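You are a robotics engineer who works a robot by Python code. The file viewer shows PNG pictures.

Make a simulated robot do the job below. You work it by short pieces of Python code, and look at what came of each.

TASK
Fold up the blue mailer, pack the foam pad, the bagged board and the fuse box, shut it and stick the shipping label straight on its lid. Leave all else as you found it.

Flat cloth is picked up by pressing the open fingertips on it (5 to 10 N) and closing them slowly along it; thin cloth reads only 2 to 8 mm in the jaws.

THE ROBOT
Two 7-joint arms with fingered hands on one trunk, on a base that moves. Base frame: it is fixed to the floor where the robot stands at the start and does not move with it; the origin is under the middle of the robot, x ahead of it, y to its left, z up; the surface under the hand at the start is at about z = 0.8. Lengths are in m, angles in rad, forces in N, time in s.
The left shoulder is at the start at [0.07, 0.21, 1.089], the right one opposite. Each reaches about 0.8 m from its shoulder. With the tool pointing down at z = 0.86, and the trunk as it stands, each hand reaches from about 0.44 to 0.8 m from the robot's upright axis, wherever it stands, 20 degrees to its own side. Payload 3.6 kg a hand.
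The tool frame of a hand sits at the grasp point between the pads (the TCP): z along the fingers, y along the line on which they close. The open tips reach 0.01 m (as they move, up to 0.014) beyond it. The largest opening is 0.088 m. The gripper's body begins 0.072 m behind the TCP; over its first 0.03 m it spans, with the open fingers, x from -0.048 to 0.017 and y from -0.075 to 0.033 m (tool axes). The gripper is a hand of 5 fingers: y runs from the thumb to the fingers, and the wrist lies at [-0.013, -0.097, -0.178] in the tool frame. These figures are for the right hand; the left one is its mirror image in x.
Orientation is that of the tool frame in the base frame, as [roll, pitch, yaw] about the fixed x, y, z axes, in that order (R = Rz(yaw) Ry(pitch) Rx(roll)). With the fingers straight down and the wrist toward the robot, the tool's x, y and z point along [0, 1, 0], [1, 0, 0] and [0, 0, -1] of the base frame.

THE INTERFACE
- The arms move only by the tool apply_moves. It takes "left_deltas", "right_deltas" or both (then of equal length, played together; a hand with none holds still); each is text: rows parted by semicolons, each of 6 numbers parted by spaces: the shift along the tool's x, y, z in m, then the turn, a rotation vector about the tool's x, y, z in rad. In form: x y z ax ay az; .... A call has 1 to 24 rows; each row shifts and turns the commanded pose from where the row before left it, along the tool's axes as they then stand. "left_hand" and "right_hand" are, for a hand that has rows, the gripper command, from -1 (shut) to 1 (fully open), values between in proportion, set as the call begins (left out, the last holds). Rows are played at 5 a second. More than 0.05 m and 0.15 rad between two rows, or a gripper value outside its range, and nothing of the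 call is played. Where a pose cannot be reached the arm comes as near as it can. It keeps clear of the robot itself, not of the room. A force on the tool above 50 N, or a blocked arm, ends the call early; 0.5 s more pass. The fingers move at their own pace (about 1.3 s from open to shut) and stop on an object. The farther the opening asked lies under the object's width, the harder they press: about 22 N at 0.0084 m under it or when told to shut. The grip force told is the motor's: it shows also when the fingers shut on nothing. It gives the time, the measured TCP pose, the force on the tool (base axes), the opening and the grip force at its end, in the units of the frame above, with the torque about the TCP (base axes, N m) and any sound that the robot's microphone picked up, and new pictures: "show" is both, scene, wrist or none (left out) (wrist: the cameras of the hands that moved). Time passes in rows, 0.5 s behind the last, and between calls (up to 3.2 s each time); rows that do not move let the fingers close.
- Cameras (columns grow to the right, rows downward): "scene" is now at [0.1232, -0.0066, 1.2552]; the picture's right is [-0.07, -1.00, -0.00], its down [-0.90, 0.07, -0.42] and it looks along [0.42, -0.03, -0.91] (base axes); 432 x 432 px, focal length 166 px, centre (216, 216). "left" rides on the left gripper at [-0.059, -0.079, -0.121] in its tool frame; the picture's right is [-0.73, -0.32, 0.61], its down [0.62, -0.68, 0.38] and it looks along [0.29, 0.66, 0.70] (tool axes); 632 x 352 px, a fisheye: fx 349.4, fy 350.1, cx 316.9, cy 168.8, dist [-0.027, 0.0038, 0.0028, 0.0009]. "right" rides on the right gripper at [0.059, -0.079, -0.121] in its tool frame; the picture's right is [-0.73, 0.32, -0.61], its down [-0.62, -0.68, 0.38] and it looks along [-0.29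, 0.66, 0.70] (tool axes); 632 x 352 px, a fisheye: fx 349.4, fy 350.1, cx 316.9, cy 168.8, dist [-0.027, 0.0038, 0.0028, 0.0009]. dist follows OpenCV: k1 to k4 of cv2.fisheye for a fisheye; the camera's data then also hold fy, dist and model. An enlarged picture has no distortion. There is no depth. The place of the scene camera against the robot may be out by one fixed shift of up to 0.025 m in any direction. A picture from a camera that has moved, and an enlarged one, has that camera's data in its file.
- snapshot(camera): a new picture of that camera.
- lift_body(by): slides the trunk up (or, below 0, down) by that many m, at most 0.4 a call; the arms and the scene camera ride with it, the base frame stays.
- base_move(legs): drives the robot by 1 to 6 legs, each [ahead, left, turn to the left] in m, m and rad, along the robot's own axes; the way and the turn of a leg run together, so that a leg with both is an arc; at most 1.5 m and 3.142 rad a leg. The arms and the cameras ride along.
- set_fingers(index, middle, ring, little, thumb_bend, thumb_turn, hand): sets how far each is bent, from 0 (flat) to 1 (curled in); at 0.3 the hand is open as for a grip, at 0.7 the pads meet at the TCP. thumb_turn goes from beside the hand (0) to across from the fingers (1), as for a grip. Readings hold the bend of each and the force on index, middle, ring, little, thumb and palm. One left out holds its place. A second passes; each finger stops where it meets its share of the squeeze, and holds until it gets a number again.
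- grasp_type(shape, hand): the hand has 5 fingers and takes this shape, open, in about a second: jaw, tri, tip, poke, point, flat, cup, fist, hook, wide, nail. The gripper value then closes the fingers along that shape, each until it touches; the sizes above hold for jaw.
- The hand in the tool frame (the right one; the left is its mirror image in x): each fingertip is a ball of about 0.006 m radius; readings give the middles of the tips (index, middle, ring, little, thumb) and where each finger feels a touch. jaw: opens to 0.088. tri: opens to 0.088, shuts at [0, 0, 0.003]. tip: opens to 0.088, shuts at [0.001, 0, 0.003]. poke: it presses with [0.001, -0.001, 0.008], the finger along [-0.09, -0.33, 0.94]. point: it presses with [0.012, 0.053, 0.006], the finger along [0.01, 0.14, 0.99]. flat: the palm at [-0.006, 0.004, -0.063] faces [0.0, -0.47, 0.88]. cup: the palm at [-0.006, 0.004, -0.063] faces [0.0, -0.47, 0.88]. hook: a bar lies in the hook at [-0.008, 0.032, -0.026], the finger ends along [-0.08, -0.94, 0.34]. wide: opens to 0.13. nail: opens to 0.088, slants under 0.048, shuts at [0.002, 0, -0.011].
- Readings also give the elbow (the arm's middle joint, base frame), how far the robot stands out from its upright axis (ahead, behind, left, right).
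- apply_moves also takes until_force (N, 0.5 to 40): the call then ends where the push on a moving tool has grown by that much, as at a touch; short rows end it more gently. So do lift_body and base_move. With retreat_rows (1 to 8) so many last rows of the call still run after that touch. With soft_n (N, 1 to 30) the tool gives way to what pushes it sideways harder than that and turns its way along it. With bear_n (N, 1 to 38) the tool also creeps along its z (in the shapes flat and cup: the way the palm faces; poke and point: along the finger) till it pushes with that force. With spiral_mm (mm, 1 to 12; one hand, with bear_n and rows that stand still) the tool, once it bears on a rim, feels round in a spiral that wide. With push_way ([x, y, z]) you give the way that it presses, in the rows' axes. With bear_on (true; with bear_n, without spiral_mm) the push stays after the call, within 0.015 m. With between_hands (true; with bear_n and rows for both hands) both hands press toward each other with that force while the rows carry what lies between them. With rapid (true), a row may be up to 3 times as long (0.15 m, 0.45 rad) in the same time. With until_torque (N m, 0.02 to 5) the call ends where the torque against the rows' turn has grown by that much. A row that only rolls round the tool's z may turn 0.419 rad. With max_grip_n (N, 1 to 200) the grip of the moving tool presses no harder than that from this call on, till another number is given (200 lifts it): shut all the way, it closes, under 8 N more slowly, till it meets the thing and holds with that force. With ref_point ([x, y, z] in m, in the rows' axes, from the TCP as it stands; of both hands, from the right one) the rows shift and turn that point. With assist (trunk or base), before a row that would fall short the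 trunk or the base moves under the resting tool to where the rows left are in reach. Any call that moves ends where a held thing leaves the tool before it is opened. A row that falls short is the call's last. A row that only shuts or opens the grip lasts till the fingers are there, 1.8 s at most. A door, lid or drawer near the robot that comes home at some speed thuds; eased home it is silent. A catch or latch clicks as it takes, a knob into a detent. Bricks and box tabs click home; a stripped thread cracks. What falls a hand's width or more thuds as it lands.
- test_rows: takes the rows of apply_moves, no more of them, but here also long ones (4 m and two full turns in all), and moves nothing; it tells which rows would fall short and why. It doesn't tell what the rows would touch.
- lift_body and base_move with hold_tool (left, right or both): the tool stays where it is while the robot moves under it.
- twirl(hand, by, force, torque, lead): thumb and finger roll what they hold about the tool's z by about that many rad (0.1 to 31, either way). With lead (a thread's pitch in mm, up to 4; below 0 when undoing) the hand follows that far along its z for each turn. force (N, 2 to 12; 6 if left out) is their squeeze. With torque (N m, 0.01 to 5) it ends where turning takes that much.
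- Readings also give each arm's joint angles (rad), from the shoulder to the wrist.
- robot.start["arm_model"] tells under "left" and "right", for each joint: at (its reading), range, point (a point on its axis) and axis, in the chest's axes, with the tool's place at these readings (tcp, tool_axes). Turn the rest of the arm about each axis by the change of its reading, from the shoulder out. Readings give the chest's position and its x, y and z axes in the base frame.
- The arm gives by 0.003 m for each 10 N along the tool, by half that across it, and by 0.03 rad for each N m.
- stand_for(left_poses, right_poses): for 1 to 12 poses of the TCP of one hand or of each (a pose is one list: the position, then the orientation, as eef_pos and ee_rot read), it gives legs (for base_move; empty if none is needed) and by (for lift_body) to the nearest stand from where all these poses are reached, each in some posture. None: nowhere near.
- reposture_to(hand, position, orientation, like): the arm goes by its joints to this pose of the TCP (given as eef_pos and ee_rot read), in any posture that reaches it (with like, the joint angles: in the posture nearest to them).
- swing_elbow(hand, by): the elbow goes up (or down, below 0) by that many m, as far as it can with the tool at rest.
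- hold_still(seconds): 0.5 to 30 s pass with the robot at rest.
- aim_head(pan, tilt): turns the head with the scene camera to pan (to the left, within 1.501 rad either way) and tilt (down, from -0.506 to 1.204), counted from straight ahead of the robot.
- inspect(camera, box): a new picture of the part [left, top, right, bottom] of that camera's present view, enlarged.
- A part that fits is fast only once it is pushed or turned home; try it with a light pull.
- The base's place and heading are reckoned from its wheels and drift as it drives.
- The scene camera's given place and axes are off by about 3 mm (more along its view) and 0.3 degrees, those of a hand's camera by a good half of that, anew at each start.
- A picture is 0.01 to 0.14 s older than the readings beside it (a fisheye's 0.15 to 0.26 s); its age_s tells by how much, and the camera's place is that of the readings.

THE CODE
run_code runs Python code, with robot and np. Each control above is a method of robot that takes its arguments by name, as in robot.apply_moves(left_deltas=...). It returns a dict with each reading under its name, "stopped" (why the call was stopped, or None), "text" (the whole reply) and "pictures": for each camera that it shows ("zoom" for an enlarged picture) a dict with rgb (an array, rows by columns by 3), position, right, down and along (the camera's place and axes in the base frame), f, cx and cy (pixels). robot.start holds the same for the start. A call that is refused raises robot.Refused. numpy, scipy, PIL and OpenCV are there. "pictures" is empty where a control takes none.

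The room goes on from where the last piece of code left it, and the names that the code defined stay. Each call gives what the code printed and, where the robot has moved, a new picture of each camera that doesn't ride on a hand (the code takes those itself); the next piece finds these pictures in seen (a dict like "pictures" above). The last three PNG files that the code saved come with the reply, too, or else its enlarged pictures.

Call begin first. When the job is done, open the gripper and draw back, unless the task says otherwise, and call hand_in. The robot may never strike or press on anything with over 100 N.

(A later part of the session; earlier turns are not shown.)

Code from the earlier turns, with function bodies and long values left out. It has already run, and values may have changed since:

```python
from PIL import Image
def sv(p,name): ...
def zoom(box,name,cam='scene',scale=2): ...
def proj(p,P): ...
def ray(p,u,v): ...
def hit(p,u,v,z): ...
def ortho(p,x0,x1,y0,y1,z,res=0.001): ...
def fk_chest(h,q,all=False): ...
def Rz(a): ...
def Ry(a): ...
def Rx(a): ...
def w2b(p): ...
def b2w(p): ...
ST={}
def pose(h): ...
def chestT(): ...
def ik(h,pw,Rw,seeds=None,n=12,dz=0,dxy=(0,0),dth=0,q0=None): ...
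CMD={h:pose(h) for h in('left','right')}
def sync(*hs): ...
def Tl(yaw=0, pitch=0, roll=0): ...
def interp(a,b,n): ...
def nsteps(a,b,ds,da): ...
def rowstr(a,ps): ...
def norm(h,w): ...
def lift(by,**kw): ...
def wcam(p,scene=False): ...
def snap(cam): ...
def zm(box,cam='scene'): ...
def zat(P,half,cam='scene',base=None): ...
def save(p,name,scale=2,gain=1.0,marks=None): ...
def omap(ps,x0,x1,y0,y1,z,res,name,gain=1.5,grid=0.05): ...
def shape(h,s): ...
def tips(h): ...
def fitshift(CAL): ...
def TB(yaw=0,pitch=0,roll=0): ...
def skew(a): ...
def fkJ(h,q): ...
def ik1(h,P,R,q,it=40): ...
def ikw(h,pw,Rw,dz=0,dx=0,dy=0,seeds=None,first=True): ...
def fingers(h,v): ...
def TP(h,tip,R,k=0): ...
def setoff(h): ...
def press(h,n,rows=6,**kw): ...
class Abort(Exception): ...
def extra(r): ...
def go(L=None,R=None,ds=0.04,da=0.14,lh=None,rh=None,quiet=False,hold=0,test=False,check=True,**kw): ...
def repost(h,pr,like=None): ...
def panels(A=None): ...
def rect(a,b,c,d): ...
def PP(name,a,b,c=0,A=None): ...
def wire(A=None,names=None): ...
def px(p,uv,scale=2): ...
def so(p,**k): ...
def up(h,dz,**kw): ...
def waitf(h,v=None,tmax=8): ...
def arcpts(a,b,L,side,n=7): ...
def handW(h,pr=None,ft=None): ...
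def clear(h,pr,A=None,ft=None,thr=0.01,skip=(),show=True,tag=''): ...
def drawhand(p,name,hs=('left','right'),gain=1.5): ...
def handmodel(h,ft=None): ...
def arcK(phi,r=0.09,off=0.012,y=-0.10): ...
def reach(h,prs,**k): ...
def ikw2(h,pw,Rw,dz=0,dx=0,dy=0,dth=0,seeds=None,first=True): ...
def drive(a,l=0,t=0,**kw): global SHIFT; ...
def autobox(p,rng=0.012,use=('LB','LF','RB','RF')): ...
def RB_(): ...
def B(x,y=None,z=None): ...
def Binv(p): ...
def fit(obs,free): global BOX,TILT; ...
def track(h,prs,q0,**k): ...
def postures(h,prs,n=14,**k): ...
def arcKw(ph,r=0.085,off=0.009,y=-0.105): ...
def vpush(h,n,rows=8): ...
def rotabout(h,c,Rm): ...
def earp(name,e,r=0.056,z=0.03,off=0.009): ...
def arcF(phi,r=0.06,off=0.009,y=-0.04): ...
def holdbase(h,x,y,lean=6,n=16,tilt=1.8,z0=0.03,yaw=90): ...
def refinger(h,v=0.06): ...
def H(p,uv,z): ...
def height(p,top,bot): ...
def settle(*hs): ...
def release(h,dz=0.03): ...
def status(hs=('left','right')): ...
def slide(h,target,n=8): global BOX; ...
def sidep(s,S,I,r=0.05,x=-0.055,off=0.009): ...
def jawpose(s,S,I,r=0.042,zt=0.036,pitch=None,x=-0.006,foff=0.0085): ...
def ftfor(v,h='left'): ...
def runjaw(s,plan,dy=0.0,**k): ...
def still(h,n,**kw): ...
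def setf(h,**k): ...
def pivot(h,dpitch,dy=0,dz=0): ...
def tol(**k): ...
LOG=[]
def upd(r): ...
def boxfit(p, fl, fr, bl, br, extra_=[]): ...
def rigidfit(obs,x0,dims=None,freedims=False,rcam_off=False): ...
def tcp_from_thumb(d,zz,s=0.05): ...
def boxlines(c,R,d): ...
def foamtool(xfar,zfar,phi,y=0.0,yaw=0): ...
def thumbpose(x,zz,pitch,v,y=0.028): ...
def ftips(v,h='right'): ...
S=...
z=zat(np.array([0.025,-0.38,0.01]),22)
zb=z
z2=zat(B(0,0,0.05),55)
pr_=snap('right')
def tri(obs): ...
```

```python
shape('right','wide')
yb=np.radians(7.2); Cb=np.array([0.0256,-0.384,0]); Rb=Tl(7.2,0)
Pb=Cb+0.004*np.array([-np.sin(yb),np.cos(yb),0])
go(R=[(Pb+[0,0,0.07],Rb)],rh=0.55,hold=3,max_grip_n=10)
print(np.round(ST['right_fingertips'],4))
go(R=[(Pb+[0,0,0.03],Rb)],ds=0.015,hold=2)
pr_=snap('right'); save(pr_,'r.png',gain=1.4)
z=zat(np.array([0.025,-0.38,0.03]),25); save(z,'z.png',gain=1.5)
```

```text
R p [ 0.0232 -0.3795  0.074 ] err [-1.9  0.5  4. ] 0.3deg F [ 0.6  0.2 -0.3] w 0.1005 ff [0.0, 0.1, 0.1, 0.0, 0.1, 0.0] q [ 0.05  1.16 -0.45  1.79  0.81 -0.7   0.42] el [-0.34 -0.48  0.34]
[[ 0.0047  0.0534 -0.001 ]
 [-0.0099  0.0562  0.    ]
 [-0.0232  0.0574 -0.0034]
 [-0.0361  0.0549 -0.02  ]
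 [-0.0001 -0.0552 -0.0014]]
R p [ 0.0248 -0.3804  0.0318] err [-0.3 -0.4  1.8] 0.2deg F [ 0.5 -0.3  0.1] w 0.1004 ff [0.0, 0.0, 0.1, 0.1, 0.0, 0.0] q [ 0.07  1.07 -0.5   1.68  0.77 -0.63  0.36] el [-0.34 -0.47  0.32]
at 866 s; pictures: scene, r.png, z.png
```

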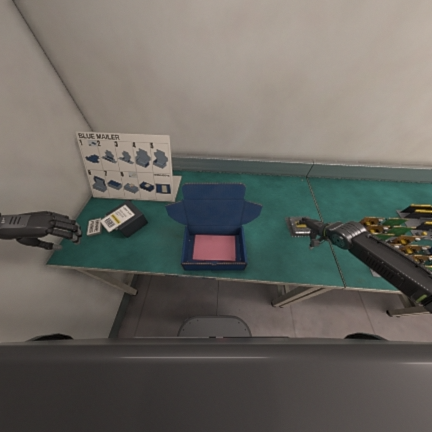

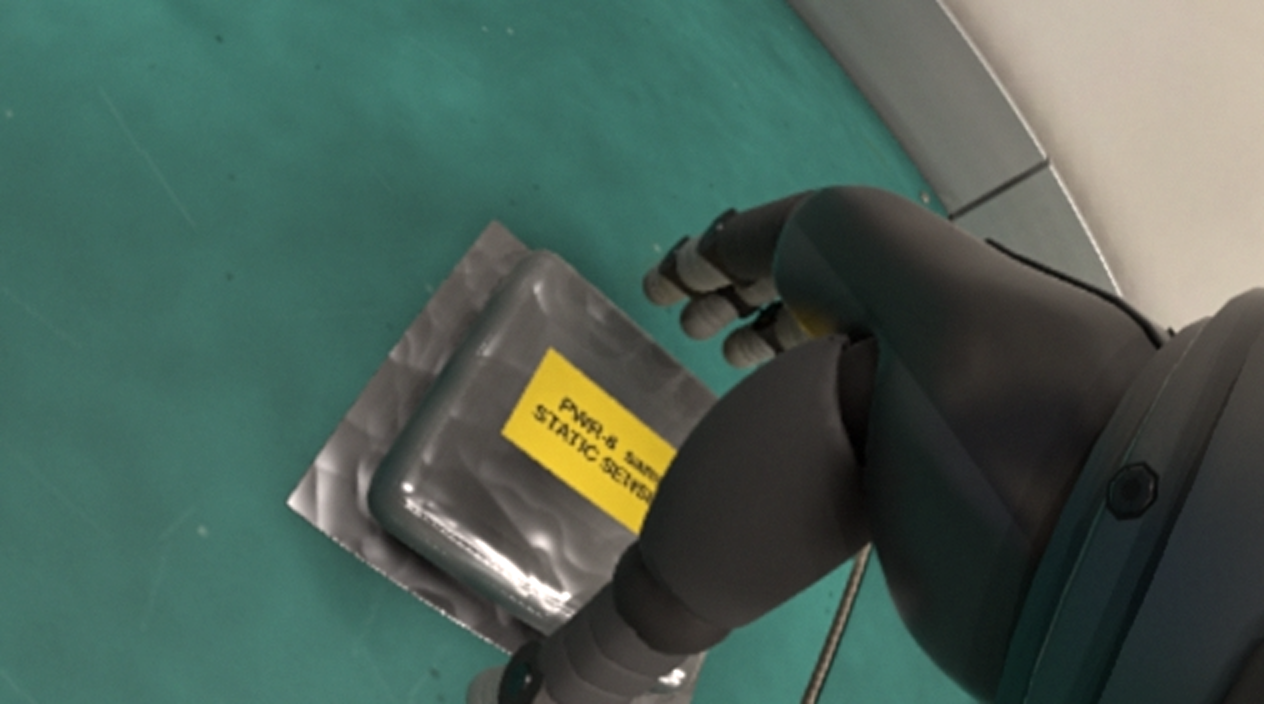

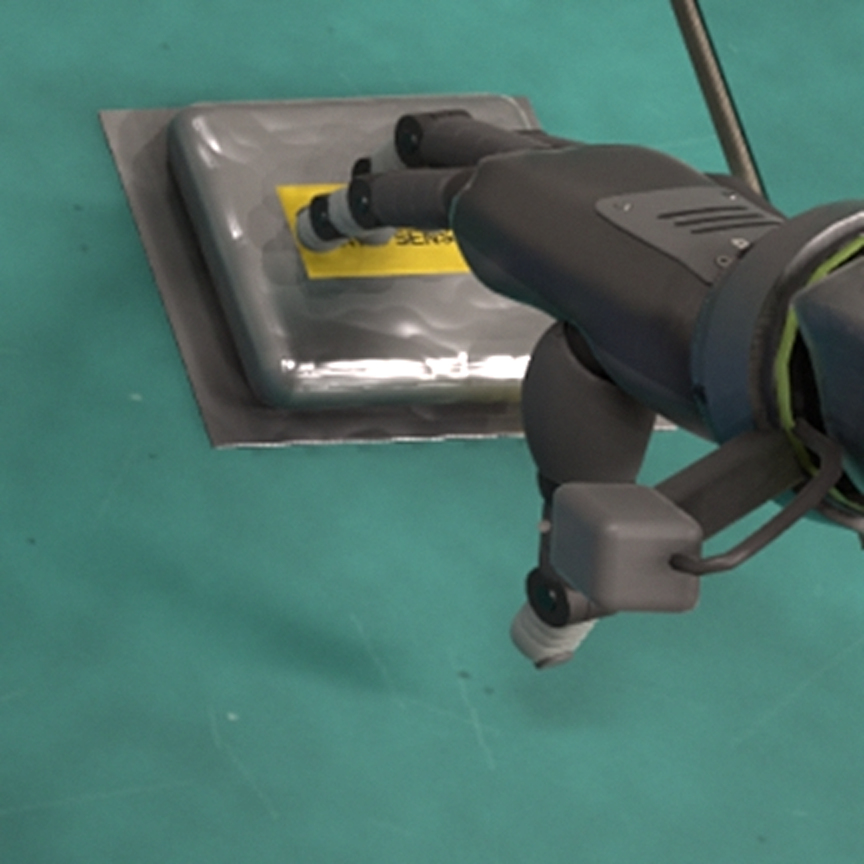

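```python
z=zat(np.array([0.04,-0.38,0.0]),30); pr_=snap('right')
omap([z],-0.08,0.16,-0.48,-0.28,0.001,0.0003,'o1.png',grid=0.02)
omap([pr_],-0.08,0.16,-0.48,-0.28,0.001,0.0003,'o2.png',grid=0.02)
save(z,'z.png',gain=1.5,marks=list(tips('right')))
print(tips('right')); print(LOG[-6:] if isinstance(LOG,list) else LOG)
```

```text
0.3352, -0.0012], [-0.3352, 0.9422, -0.0018], [0.0006, 0.0021, 1.0]]\nhead pan, tilt: [-0.002, 0.951]", "time_s: 858.4\nleft_eef_pos: [0.0858, 0.1491, 1.0697]\nleft_ee_rot: [2.967, 0.0, 0.692]\nleft_wrist_force: [0.8, 1.3, 0.0]\nleft_wrist_torque: [0.0, -0.02, -0.04]\nleft_grip_width: 0.0338\nleft_gripper_force: 0.0\nleft_shape: jaw\nleft_bend: [0.54, 0.54, 0.54, 0.54, 0.55, 1.0]\nleft_finger forces: [0.1, 0.0, 0.0, 0.0, 0.0, 0.0]\nleft_fingertips: [[-0.0046, 0.023, 0.0037], [0.0092, 0.023, 0.0037], [0.0227, 0.0234, -0.0005], [0.0354, 0.0265, -0.0099], [0.0004, -0.0252, 0.0033]]\nleft_joint angles: [0.361, 2.063, -0.901, 2.094, 2.862, -0.815, -1.803]\nleft_elbow: [-0.2168, 0.177, 1.3972]\nright_eef_pos: [0.278, -0.1684, 0.9379]\nright_ee_rot: [2.703, -0.003, 1.917]\nright_wrist_force: [-0.3, 0.8, 1.2]\nright_wrist_torque: [-0.01, 0.01, 0.02]\nright_grip_width: 0.0864\nright_gripper_force: 0.1\nright_shape: jaw\nright_bend: [0.31, 0.3, 0.3, 0.3, 0.3, 0.97]\nright_finger forces: [0.0, 0.0, 0.0, 0.0, 0.0, 0.0]\nright_fingertips: [[0.0063, 0.0491, 0.0018], [-0.009, 0.0499, 0.0045], [-0.023, 0.05, 0.0004], [-0.0361, 0.0482, -0.016], [0.0001, -0.0497, 0.001]]\nright_joint angles: [-0.169, 0.103, -0.841, 2.182, -0.826, -1.197, 0.796]\nright_elbow: [0.0187, -0.4923, 0.9682]\nright joints allow a turn about the tool's z of: [0.349, -4.712]\ntrunk travel left (down, up): [-0.808, 0.132]\nrobot x, y, heading: [-0.0907, -0.2968, 0.342]\nstands out: [0.444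, 0.267, 0.564, 0.295]\nchest position: [-0.0897, -0.2973, 1.2713]\nchest axes: [[0.9421, 0.3352, -0.0006], [-0.3352, 0.9421, -0.0014], [0.0001, 0.0015, 1.0]]\nhead pan, tilt: [-0.002, 0.951]", "time_s: 862.1\nleft_eef_pos: [0.0864, 0.1486, 1.0697]\nleft_ee_rot: [2.967, 0.0, 0.692]\nleft_wrist_force: [0.5, -0.4, 0.1]\nleft_wrist_torque: [-0.01, -0.01, 0.03]\nleft_grip_width: 0.0338\nleft_gripper_force: 0.0\nleft_shape: jaw\nleft_bend: [0.54, 0.54, 0.54, 0.54, 0.55, 1.0]\nleft_finger forces: [0.0, 0.0, 0.0, 0.1, 0.0, 0.0]\nleft_fingertips: [[-0.0046, 0.023, 0.0037], [0.0092, 0.023, 0.0037], [0.0227, 0.0234, -0.0005], [0.0354, 0.0265, -0.0099], [0.0004, -0.0252, 0.0033]]\nleft_joint angles: [0.363, 2.063, -0.901, 2.093, 2.862, -0.815, -1.803]\nleft_elbow: [-0.2144, 0.1787, 1.3969]\nright_eef_pos: [0.4528, -0.509, 0.9402]\nright_ee_rot: [2.966, 0.004, 1.918]\nright_wrist_force: [0.2, 0.7, -0.2]\nright_wrist_torque: [0.01, -0.01, -0.03]\nright_grip_width: 0.0864\nright_gripper_force: 0.1\nright_shape: jaw\nright_bend: [0.31, 0.3, 0.3, 0.3, 0.3, 0.97]\nright_finger forces: [0.1, 0.0, 0.0, 0.0, 0.1, 0.1]\nright_fingertips: [[0.006, 0.0487, 0.0023], [-0.009, 0.0499, 0.0045], [-0.023, 0.05, 0.0004], [-0.0361, 0.0482, -0.016], [0.0001, -0.0497, 0.001]]\nright_joint angles: [-0.475, 1.269, 0.047, 2.093, 0.51, -0.67, 0.836]\nright_elbow: [0.1304, -0.7567, 1.1801]\nright joints allow a turn about the tool's z of: [0.698, -5.411]\ntrunk travel left (down, up): [-0.808, 0.132]\nrobot x, y, heading: [-0.0907, -0.2968, 0.342]\nstands out: [0.502, 0.267, 0.563, 0.577]\nchest position: [-0.0879, -0.2979, 1.2727]\nchest axes: [[0.9421, 0.3352, -0.0011], [-0.3352, 0.9422, -0.0001], [0.001, 0.0005, 1.0]]\nhead pan, tilt: [-0.002, 0.951]", 'time_s: 863.0\nleft_eef_pos: [0.0864, 0.1486, 1.0697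]\nleft_ee_rot: [2.967, 0.0, 0.692]\nleft_wrist_force: [-0.3, 0.7, -0.5]\nleft_wrist_torque: [0.01, -0.04, -0.01]\nleft_grip_width: 0.0338\nleft_gripper_force: 0.0\nleft_shape: jaw\nleft_bend: [0.54, 0.54, 0.54, 0.54, 0.55, 1.0]\nleft_finger forces: [0.0, 0.0, 0.0, 0.0, 0.1, 0.1]\nleft_fingertips: [[-0.0046, 0.023, 0.0037], [0.0092, 0.023, 0.0037], [0.0227, 0.0234, -0.0005], [0.0354, 0.0265, -0.0099], [0.0004, -0.0252, 0.0033]]\nleft_joint angles: [0.363, 2.063, -0.901, 2.093, 2.862, -0.815, -1.803]\nleft_elbow: [-0.2144, 0.1787, 1.3969]\nright_eef_pos: [0.4528, -0.5091, 0.9406]\nright_ee_rot: [2.966, 0.004, 1.918]\nright_wrist_force: [-0.3, 0.6, 1.1]\nright_wrist_torque: [-0.01, 0.0, 0.04]\nright_grip_width: 0.1287\nright_gripper_force: 0.0\nright_shape: wide\nright_bend: [0.14, 0.16, 0.13, 0.01, 0.0, 1.0]\nright_finger forces: [0.0, 0.0, 0.0, 0.1, 0.0, 0.1]\nright_fingertips: [[0.0062, 0.0701, -0.0105], [-0.0094, 0.0699, -0.0099], [-0.0237, 0.0695, -0.0141], [-0.0383, 0.0641, -0.0309], [-0.0004, -0.0702, -0.0128]]\nright_joint angles: [-0.476, 1.269, 0.049, 2.094, 0.511, -0.67, 0.836]\nright_elbow: [0.1304, -0.7567, 1.1801]\ntrunk travel left (down, up): [-0.808, 0.132]\nrobot x, y, heading: [-0.0907, -0.2968, 0.342]\nstands out: [0.518, 0.267, 0.563, 0.577]\nchest position: [-0.088, -0.2979, 1.2727]\nchest axes: [[0.9421, 0.3352, -0.0011], [-0.3352, 0.9421, -0.0001], [0.001, 0.0004, 1.0]]\nhead pan, tilt: [-0.002, 0.951]', "time_s: 864.6\nleft_eef_pos: [0.0864, 0.1487, 1.0697]\nleft_ee_rot: [2.967, 0.0, 0.692]\nleft_wrist_force: [-1.0, -0.4, 0.2]\nleft_mean force: [-0.02, 0.11, 0.06]\nleft_wrist_torque: [0.02, -0.04, 0.0]\nleft_grip_width: 0.0338\nleft_gripper_force: 0.0\nleft_shape: jaw\nleft_bend: [0.54, 0.54, 0.54, 0.54, 0.55, 1.0]\nleft_finger forces: [0.0, 0.0, 0.0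, 0.0, 0.0, 0.0]\nleft_fingertips: [[-0.0046, 0.023, 0.0037], [0.0092, 0.023, 0.0037], [0.0227, 0.0234, -0.0005], [0.0354, 0.0265, -0.0099], [0.0004, -0.0252, 0.0033]]\nleft_joint angles: [0.365, 2.065, -0.902, 2.094, 2.862, -0.815, -1.805]\nleft_elbow: [-0.2147, 0.1785, 1.3963]\nright_eef_pos: [0.4752, -0.4993, 0.874]\nright_ee_rot: [3.14, 0.005, 2.039]\nright_wrist_force: [0.5, 0.4, -0.3]\nright_mean force: [0.4, 0.12, -0.51]\nright_wrist_torque: [-0.01, 0.0, -0.01]\nright_grip_width: 0.1005\nright_gripper_force: 0.1\nright_shape: wide\nright_bend: [0.28, 0.26, 0.25, 0.21, 0.09, 0.98]\nright_finger forces: [0.0, 0.1, 0.1, 0.0, 0.1, 0.0]\nright_fingertips: [[0.0047, 0.0534, -0.001], [-0.0099, 0.0562, 0.0], [-0.0232, 0.0574, -0.0034], [-0.0361, 0.0549, -0.02], [-0.0001, -0.0552, -0.0014]]\nright_joint angles: [0.054, 1.157, -0.454, 1.794, 0.806, -0.696, 0.415]\nright_elbow: [0.1692, -0.7209, 1.1399]\nright joints allow a turn about the tool's z of: [0.873, -1.745]\ntrunk travel left (down, up): [-0.808, 0.132]\nrobot x, y, heading: [-0.0907, -0.2968, 0.342]\nstands out: [0.536, 0.267, 0.563, 0.559]\nchest position: [-0.0876, -0.2977, 1.2727]\nchest axes: [[0.9421, 0.3353, -0.0014], [-0.3353, 0.9421, -0.0001], [0.0012, 0.0006, 1.0]]\nhead pan, tilt: [-0.002, 0.951]", "time_s: 865.8\nleft_eef_pos: [0.0864, 0.1487, 1.0697]\nleft_ee_rot: [2.967, 0.0, 0.692]\nleft_wrist_force: [0.1, 0.3, 0.5]\nleft_mean force: [-0.41, 0.29, 0.26]\nleft_wrist_torque: [-0.02, -0.01, -0.02]\nleft_grip_width: 0.0338\nleft_gripper_force: 0.0\nleft_shape: jaw\nleft_bend: [0.54, 0.54, 0.54, 0.54, 0.55, 1.0]\nleft_finger forces: [0.0, 0.0, 0.0, 0.0, 0.0, 0.0]\nleft_fingertips: [[-0.0046, 0.023, 0.0037], [0.0092, 0.023, 0.0037], [0.0227, 0.0234, -0.0005], [0.0354, 0.0265, -0.0099], [0.0004, -0.0252, 0.0033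]]\nleft_joint angles: [0.365, 2.065, -0.902, 2.094, 2.862, -0.815, -1.805]\nleft_elbow: [-0.214, 0.1774, 1.3931]\nright_eef_pos: [0.477, -0.4996, 0.8318]\nright_ee_rot: [3.14, 0.003, 2.039]\nright_wrist_force: [0.6, -0.1, 0.1]\nright_mean force: [-0.15, 0.18, -0.04]\nright_wrist_torque: [-0.02, 0.01, 0.02]\nright_grip_width: 0.1004\nright_gripper_force: 0.0\nright_shape: wide\nright_bend: [0.26, 0.26, 0.25, 0.21, 0.04, 0.98]\nright_finger forces: [0.0, 0.0, 0.1, 0.1, 0.0, 0.0]\nright_fingertips: [[0.005, 0.0556, -0.0009], [-0.0095, 0.0561, 0.0005], [-0.0232, 0.0574, -0.0034], [-0.0361, 0.0549, -0.02], [0.0003, -0.055, -0.0024]]\nright_joint angles: [0.066, 1.066, -0.499, 1.677, 0.768, -0.634, 0.36]\nright_elbow: [0.168, -0.7072, 1.1158]\nright joints allow a turn about the tool's z of: [1.047, -1.745]\ntrunk travel left (down, up): [-0.808, 0.132]\nrobot x, y, heading: [-0.0907, -0.2968, 0.342]\nstands out: [0.537, 0.267, 0.563, 0.545]\nchest position: [-0.0877, -0.2977, 1.2727]\nchest axes: [[0.9422, 0.3352, -0.0013], [-0.3352, 0.9422, -0.0002], [0.0012, 0.0006, 1.0]]\nhead pan, tilt: [-0.002, 0.951]"]
at 866 s; pictures: o1.png, o2.png, z.png
```

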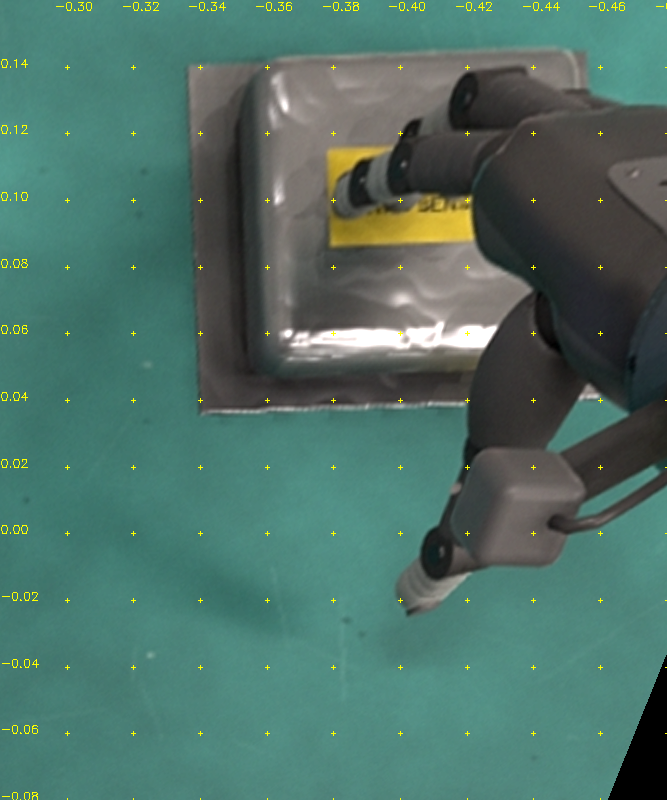

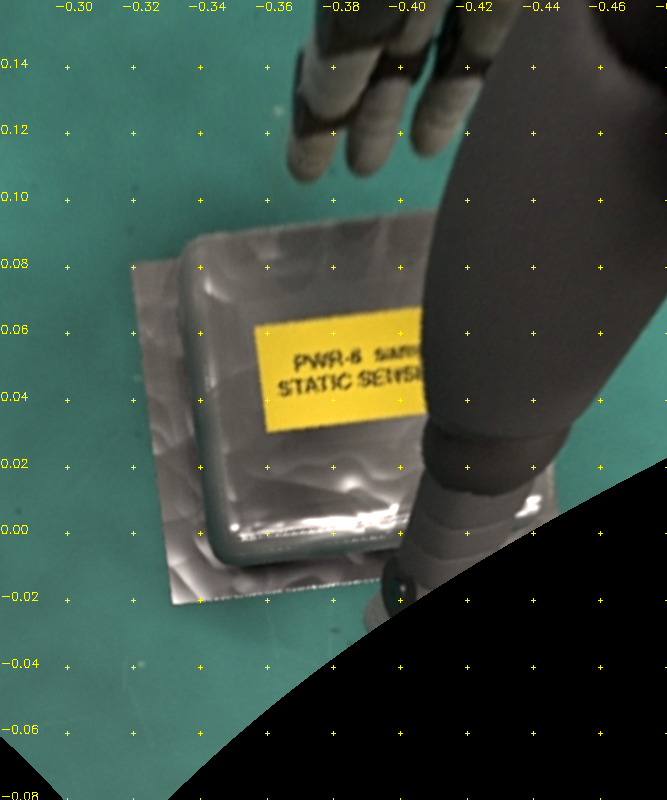

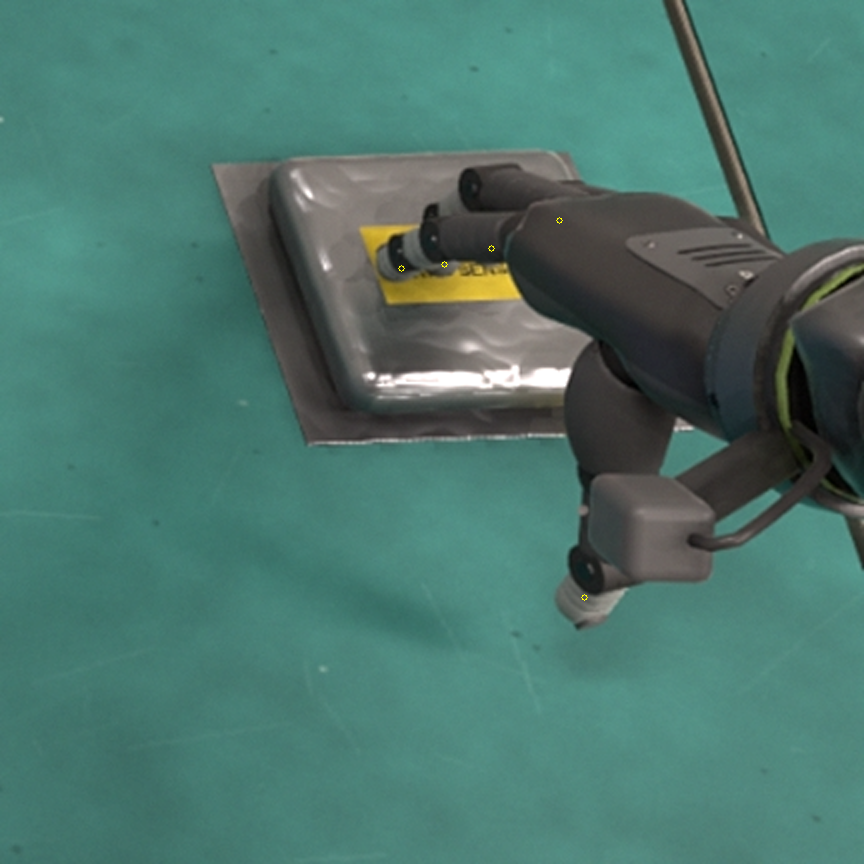

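```python
r=robot.hold_still(seconds=1.5); upd(r); print([l for l in r['text'].split('\n') if 'force' in l or 'heard' in l or 'touch' in l])
z=zat(np.array([0.06,-0.38,0.0]),32); pr_=snap('right')
omap([z],-0.08,0.2,-0.50,-0.28,0.001,0.0003,'o1.png',grid=0.02)
omap([pr_],-0.08,0.2,-0.50,-0.28,0.001,0.0003,'o2.png',grid=0.02)
save(pr_,'r.png',gain=1.4)
```

```text
['left_wrist_force: [0.1, -0.4, -0.4]', 'left_mean force: [0.03, -0.07, 0.05]', 'left_gripper_force: 0.1', 'left_finger forces: [0.1, 0.0, 0.0, 0.0, 0.0, 0.0]', 'right_wrist_force: [-0.2, 0.6, -0.1]', 'right_mean force: [-0.11, 0.01, 0.03]', 'right_gripper_force: 0.1', 'right_finger forces: [0.1, 0.0, 0.0, 0.1, 0.1, 0.0]']
at 867 s; pictures: scene, o1.png, o2.png, r.png
```

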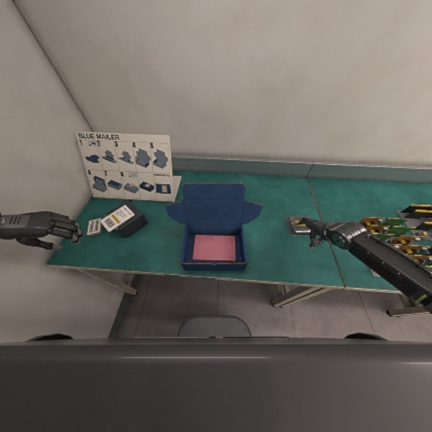

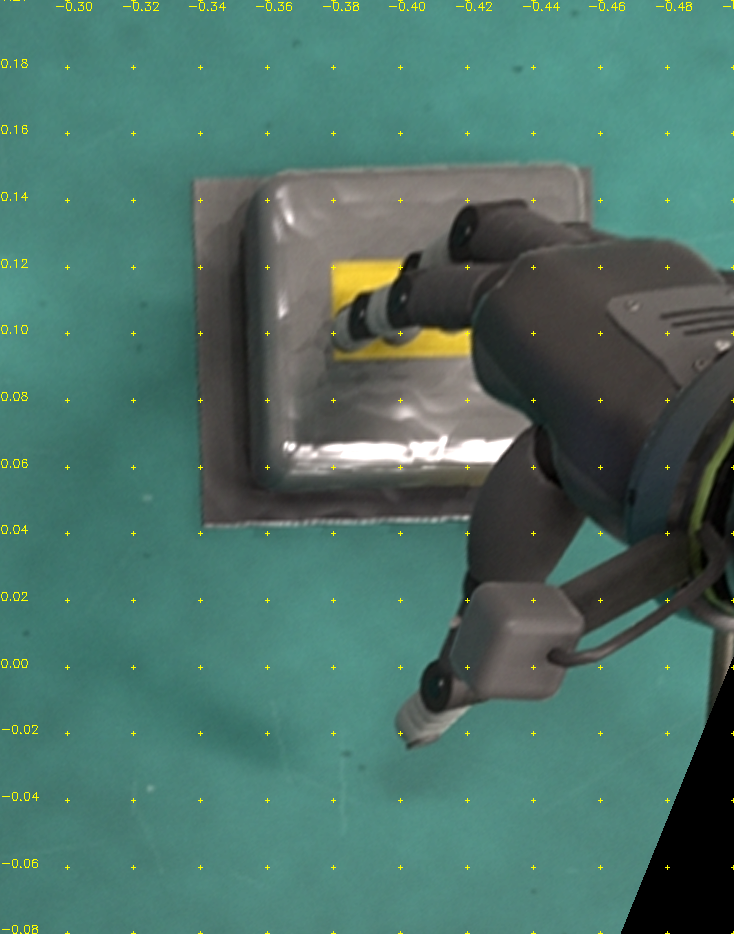

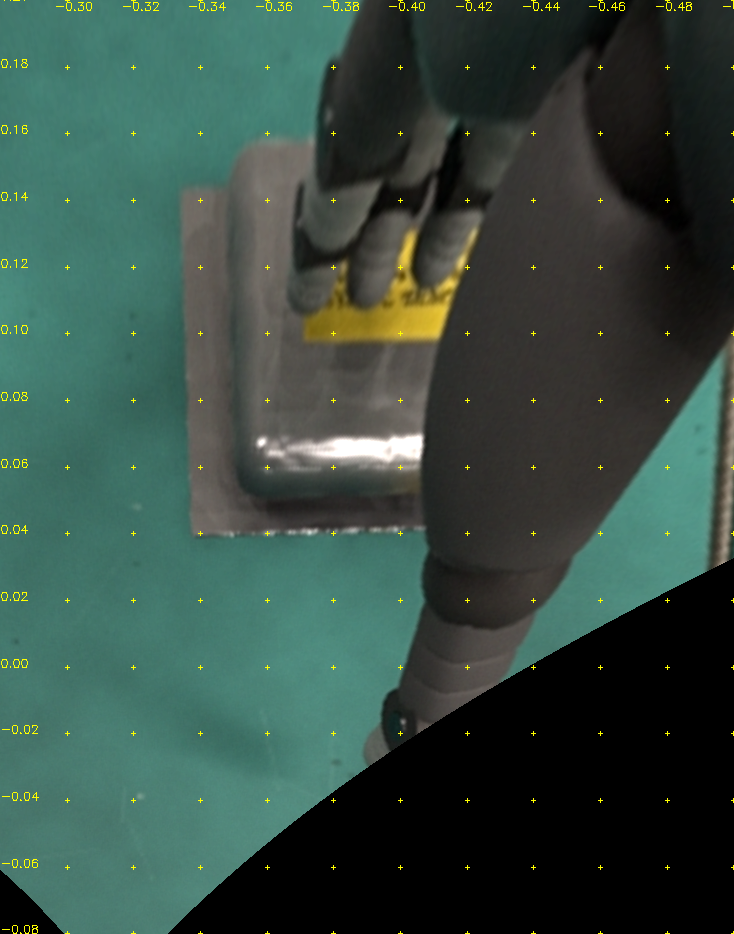

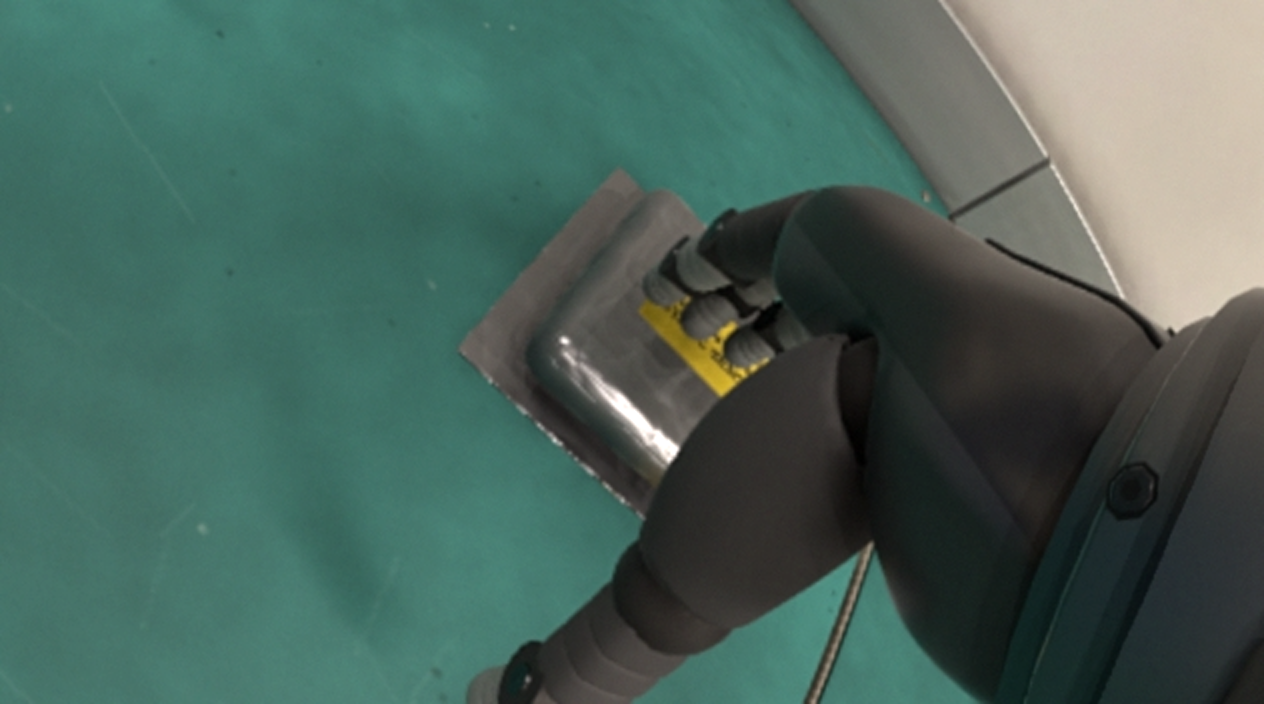

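```python
yb=np.radians(1.8); Cb=np.array([0.096,-0.399,0]); Rb=Tl(1.8,0)
Pb=Cb+0.004*np.array([-np.sin(yb),np.cos(yb),0])
p0=CMD['right'][0]
go(R=[(p0+[0,0,0.015],CMD['right'][1]),(Pb+[0,0,0.045],Rb),(Pb+[0,0,0.03],Rb)],ds=0.015,hold=5)
z=zat(np.array([0.09,-0.39,0.0]),28); pr_=snap('right')
omap([z],0.0,0.2,-0.50,-0.30,0.001,0.0003,'o1.png',grid=0.02)
save(pr_,'r.png',gain=1.4)
```

```text
R p [ 0.0962 -0.3917  0.0303] err [0.3 3.3 0.3] 0.4deg F [ 0.6 -0.1  0.5] w 0.1004 ff [0.0, 0.0, 0.1, 0.0, 0.0, 0.0] q [ 0.33  0.89 -0.55  1.4   0.81 -0.72  0.23] el [-0.28 -0.44  0.29]
at 870 s; pictures: scene, o1.png, r.png
```

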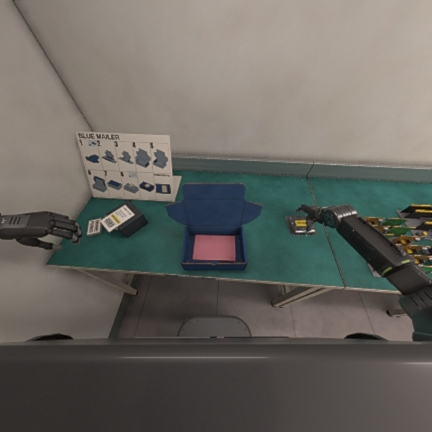

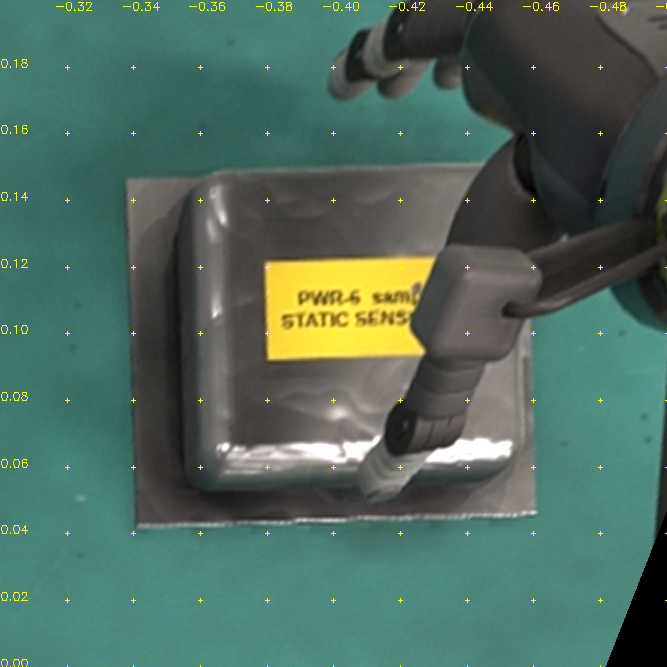

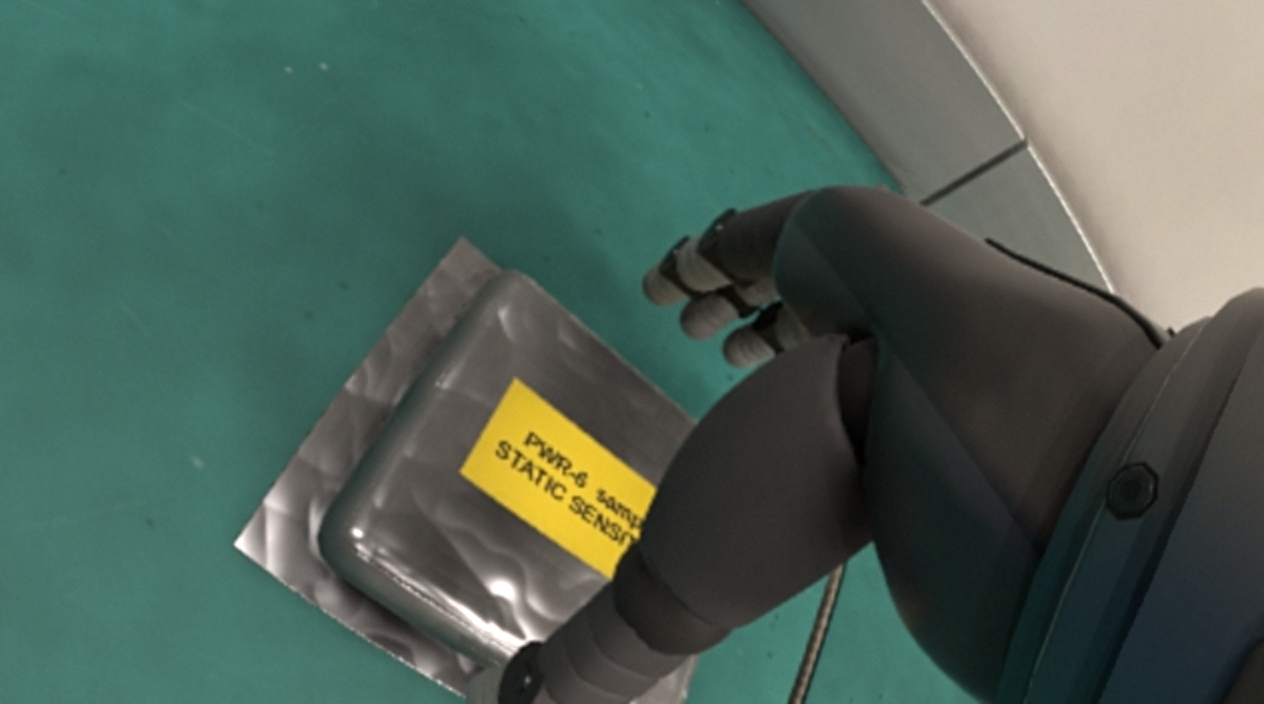

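```python
go(R=[(Pb+[0,0,0.014],Rb)],ds=0.008,until_force=3)
go(R=[(Pb+[0,0,0.0],Rb)],ds=0.002,until_force=2.5,hold=1)
print(tips('right').round(4))
zt=pose('right')[0][2]
go(R=[(np.r_[Pb[:2],zt+0.0035],Rb)],ds=0.002,hold=2)
go(R=[CMD['right']],rh=-1,hold=8,max_grip_n=10)
print(ST['right_gripper_force'], ST['right_bend'], ST.get('right_touch')); print(tips('right').round(4))
z=zat(np.array([0.09,-0.39,0.0]),28); pr_=snap('right')
save(z,'z.png',gain=1.4); save(pr_,'r.png',gain=1.4)
```

```text
R p [ 0.0963 -0.3941  0.0135] err [ 0.4  0.9 -0.5] 0.4deg F [-0.5  0.5  0.1] w 0.1004 ff [0.0, 0.0, 0.1, 0.0, 0.1, 0.1] q [ 0.33  0.86 -0.56  1.34  0.81 -0.68  0.2 ] el [-0.28 -0.43  0.28]
  >> stopped in row 7 (right hand): the force on the tool changed by as much as was asked; the commanded pose now lies on the row's line, as far along as the tool got
R p [ 0.0973 -0.394   0.0065] err [1.4 1.  6.5] 0.4deg F [-0.2  0.1  0.5] w 0.1003 ff [0.0, 0.8, 0.0, 0.0, 0.0, 0.0] q [ 0.33  0.85 -0.57  1.31  0.82 -0.66  0.18] el [-0.28 -0.43  0.28]
[[ 0.1527 -0.3872  0.0078]
 [ 0.1534 -0.4014  0.0069]
 [ 0.1554 -0.4153  0.0103]
 [ 0.1532 -0.4283  0.0269]
 [ 0.0423 -0.3955  0.0085]]
R p [ 0.096  -0.3954  0.0091] err [ 0.2 -0.4 -0.9] 0.3deg F [ 1.  -0.4 -0.8] w 0.1002 ff [0.0, 0.1, 0.1, 0.0, 0.0, 0.0] q [ 0.34  0.85 -0.56  1.32  0.81 -0.68  0.2 ] el [-0.28 -0.43  0.28]
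R p [ 0.0954 -0.3951  0.0102] err [-0.5 -0.1  0.2] 0.3deg F [-1.3 -0.3  5.2] w 0.0825 ff [5.7, 4.6, 2.5, 0.4, 15.4, 0.0] q [ 0.34  0.85 -0.56  1.32  0.81 -0.68  0.2 ] el [-0.28 -0.43  0.28]
10.3 [0.31, 0.32, 0.33, 0.37, 0.34, 0.97] [[0.0057, 0.0423, -0.0099], [-0.0107, 0.0496, 0.008], [-0.0226, 0.0424, 0.0], [-0.0357, 0.0436, -0.0088], [0.0006, -0.0468, -0.0092]]
[[ 0.1454 -0.3889  0.0083]
 [ 0.143  -0.4028  0.0073]
 [ 0.1424 -0.4163  0.01  ]
 [ 0.1393 -0.4299  0.0241]
 [ 0.0424 -0.3965  0.0108]]
at 876 s; pictures: scene, z.png, r.png
```

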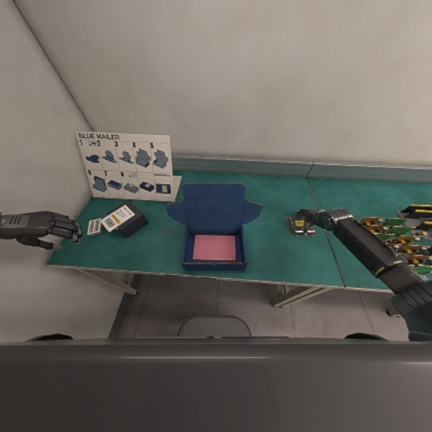

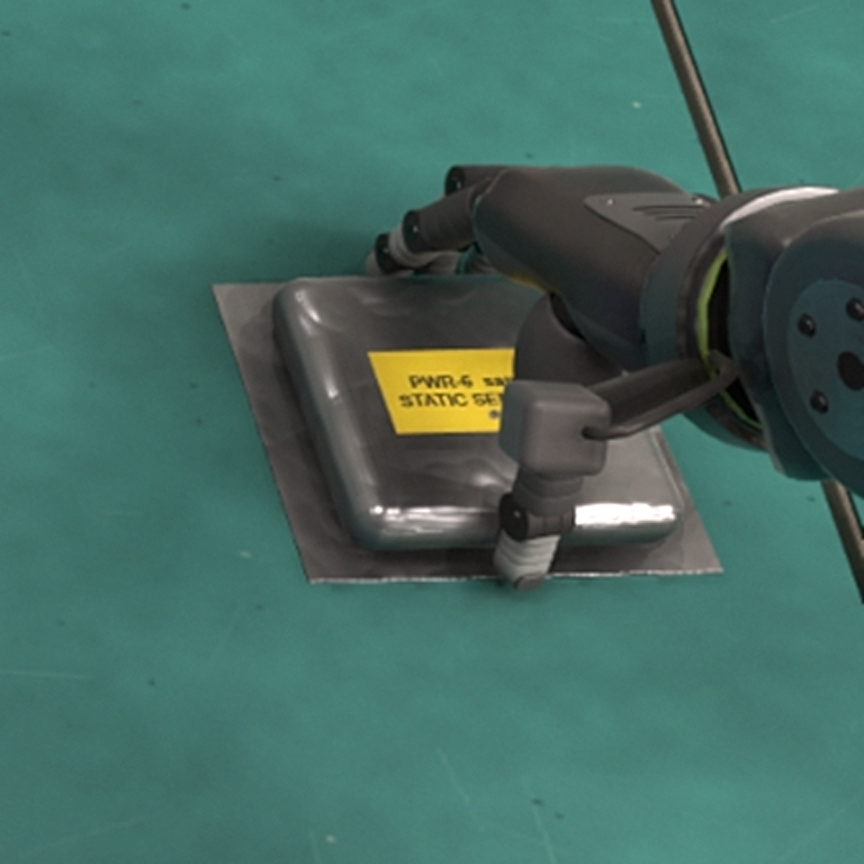

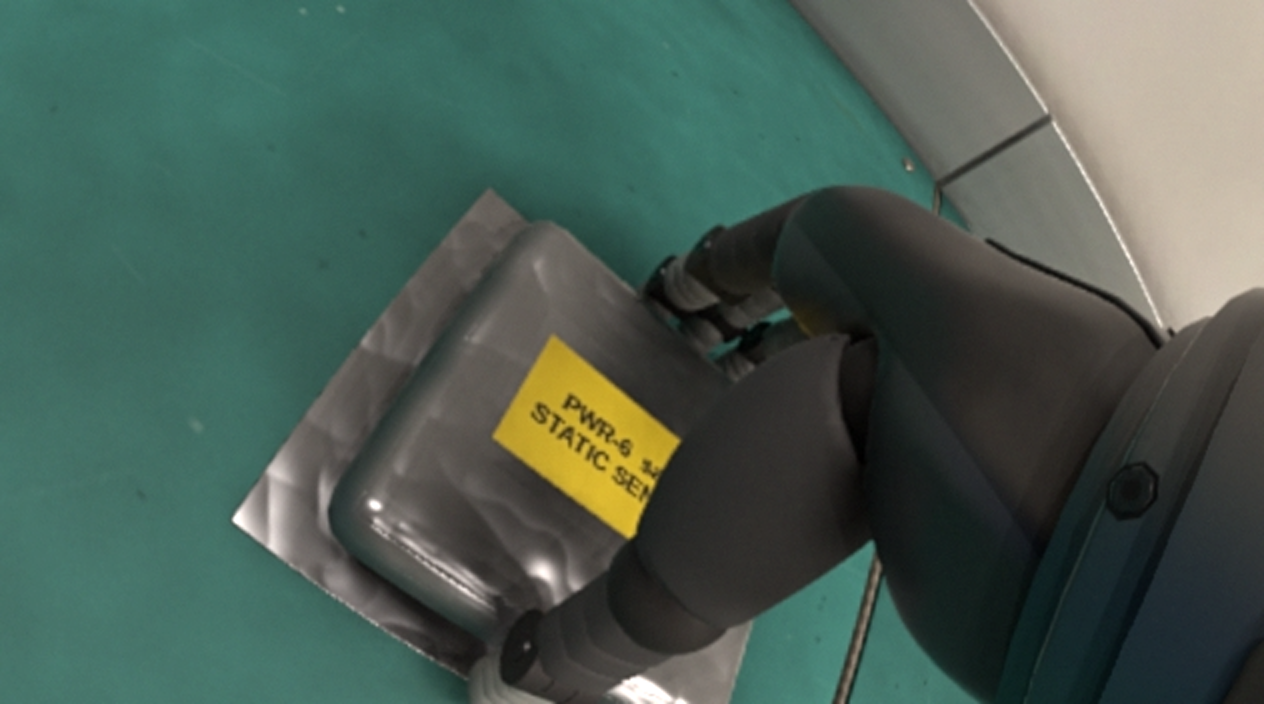

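```python
def rep(h='right'): print('t',ST['time_s'],'w',ST[h+'_grip_width'],'gf',ST[h+'_gripper_force'],'ff',ST[h+'_finger forces'],'touch',ST.get(h+'_touch'),'mF',ST.get(h+'_mean force'))
try:
    go(R=[(np.r_[Pb[:2],0.022],Rb)],ds=0.004,hold=2,quiet=True); rep()
    a=zm([220,90,400,270],'right')
    for i in range(3):
        upd(robot.hold_still(seconds=1.5)); rep()
except Abort as e: print('abort',e)
b=zm([220,90,400,270],'right'); pr_=snap('right'); save(pr_,'r.png',gain=1.4)
Image.fromarray(np.clip(np.hstack([a['rgb'],b['rgb']])*1.6,0,255).astype(np.uint8)).save('ab.png')
```

```text
t 876.9 w 0.0876 gf 10.3 ff [4.6, 4.4, 2.4, 0.9, 11.3, 0.1] touch [[0.0056, 0.0432, -0.0084], [-0.0091, 0.0431, 0.0027], [-0.0231, 0.0429, 0.0], [-0.0356, 0.0419, -0.0091], [-0.0003, -0.0469, -0.0075]] mF [-0.42, 0.17, -0.62]
t 878.4 w 0.0883 gf 9.9 ff [4.6, 4.1, 2.8, 0.4, 11.3, 0.0] touch [[0.0064, 0.0439, -0.008], [-0.0088, 0.0439, 0.0041], [-0.0231, 0.0431, 0.0005], [-0.0359, 0.044, -0.0094], [-0.0002, -0.0464, -0.0077]] mF [-0.02, -0.11, -0.28]
t 879.9 w 0.0881 gf 10.2 ff [4.1, 4.0, 2.8, 1.1, 10.6, 0.1] touch [[0.006, 0.0426, -0.0071], [-0.0096, 0.0431, 0.0028], [-0.0237, 0.0421, 0.0006], [-0.0362, 0.0407, -0.0079], [-0.0002, -0.0466, -0.0089]] mF [0.02, 0.21, -0.27]
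t 881.4 w 0.0873 gf 9.3 ff [4.4, 4.2, 2.7, 0.9, 10.6, 0.1] touch [[0.0051, 0.0427, -0.0076], [-0.009, 0.0423, 0.0029], [-0.024, 0.0431, 0.0], [-0.0373, 0.0416, -0.0083], [-0.0003, -0.0466, -0.0087]] mF [0.01, -0.01, -0.41]
at 881 s; pictures: scene, r.png, ab.png
```

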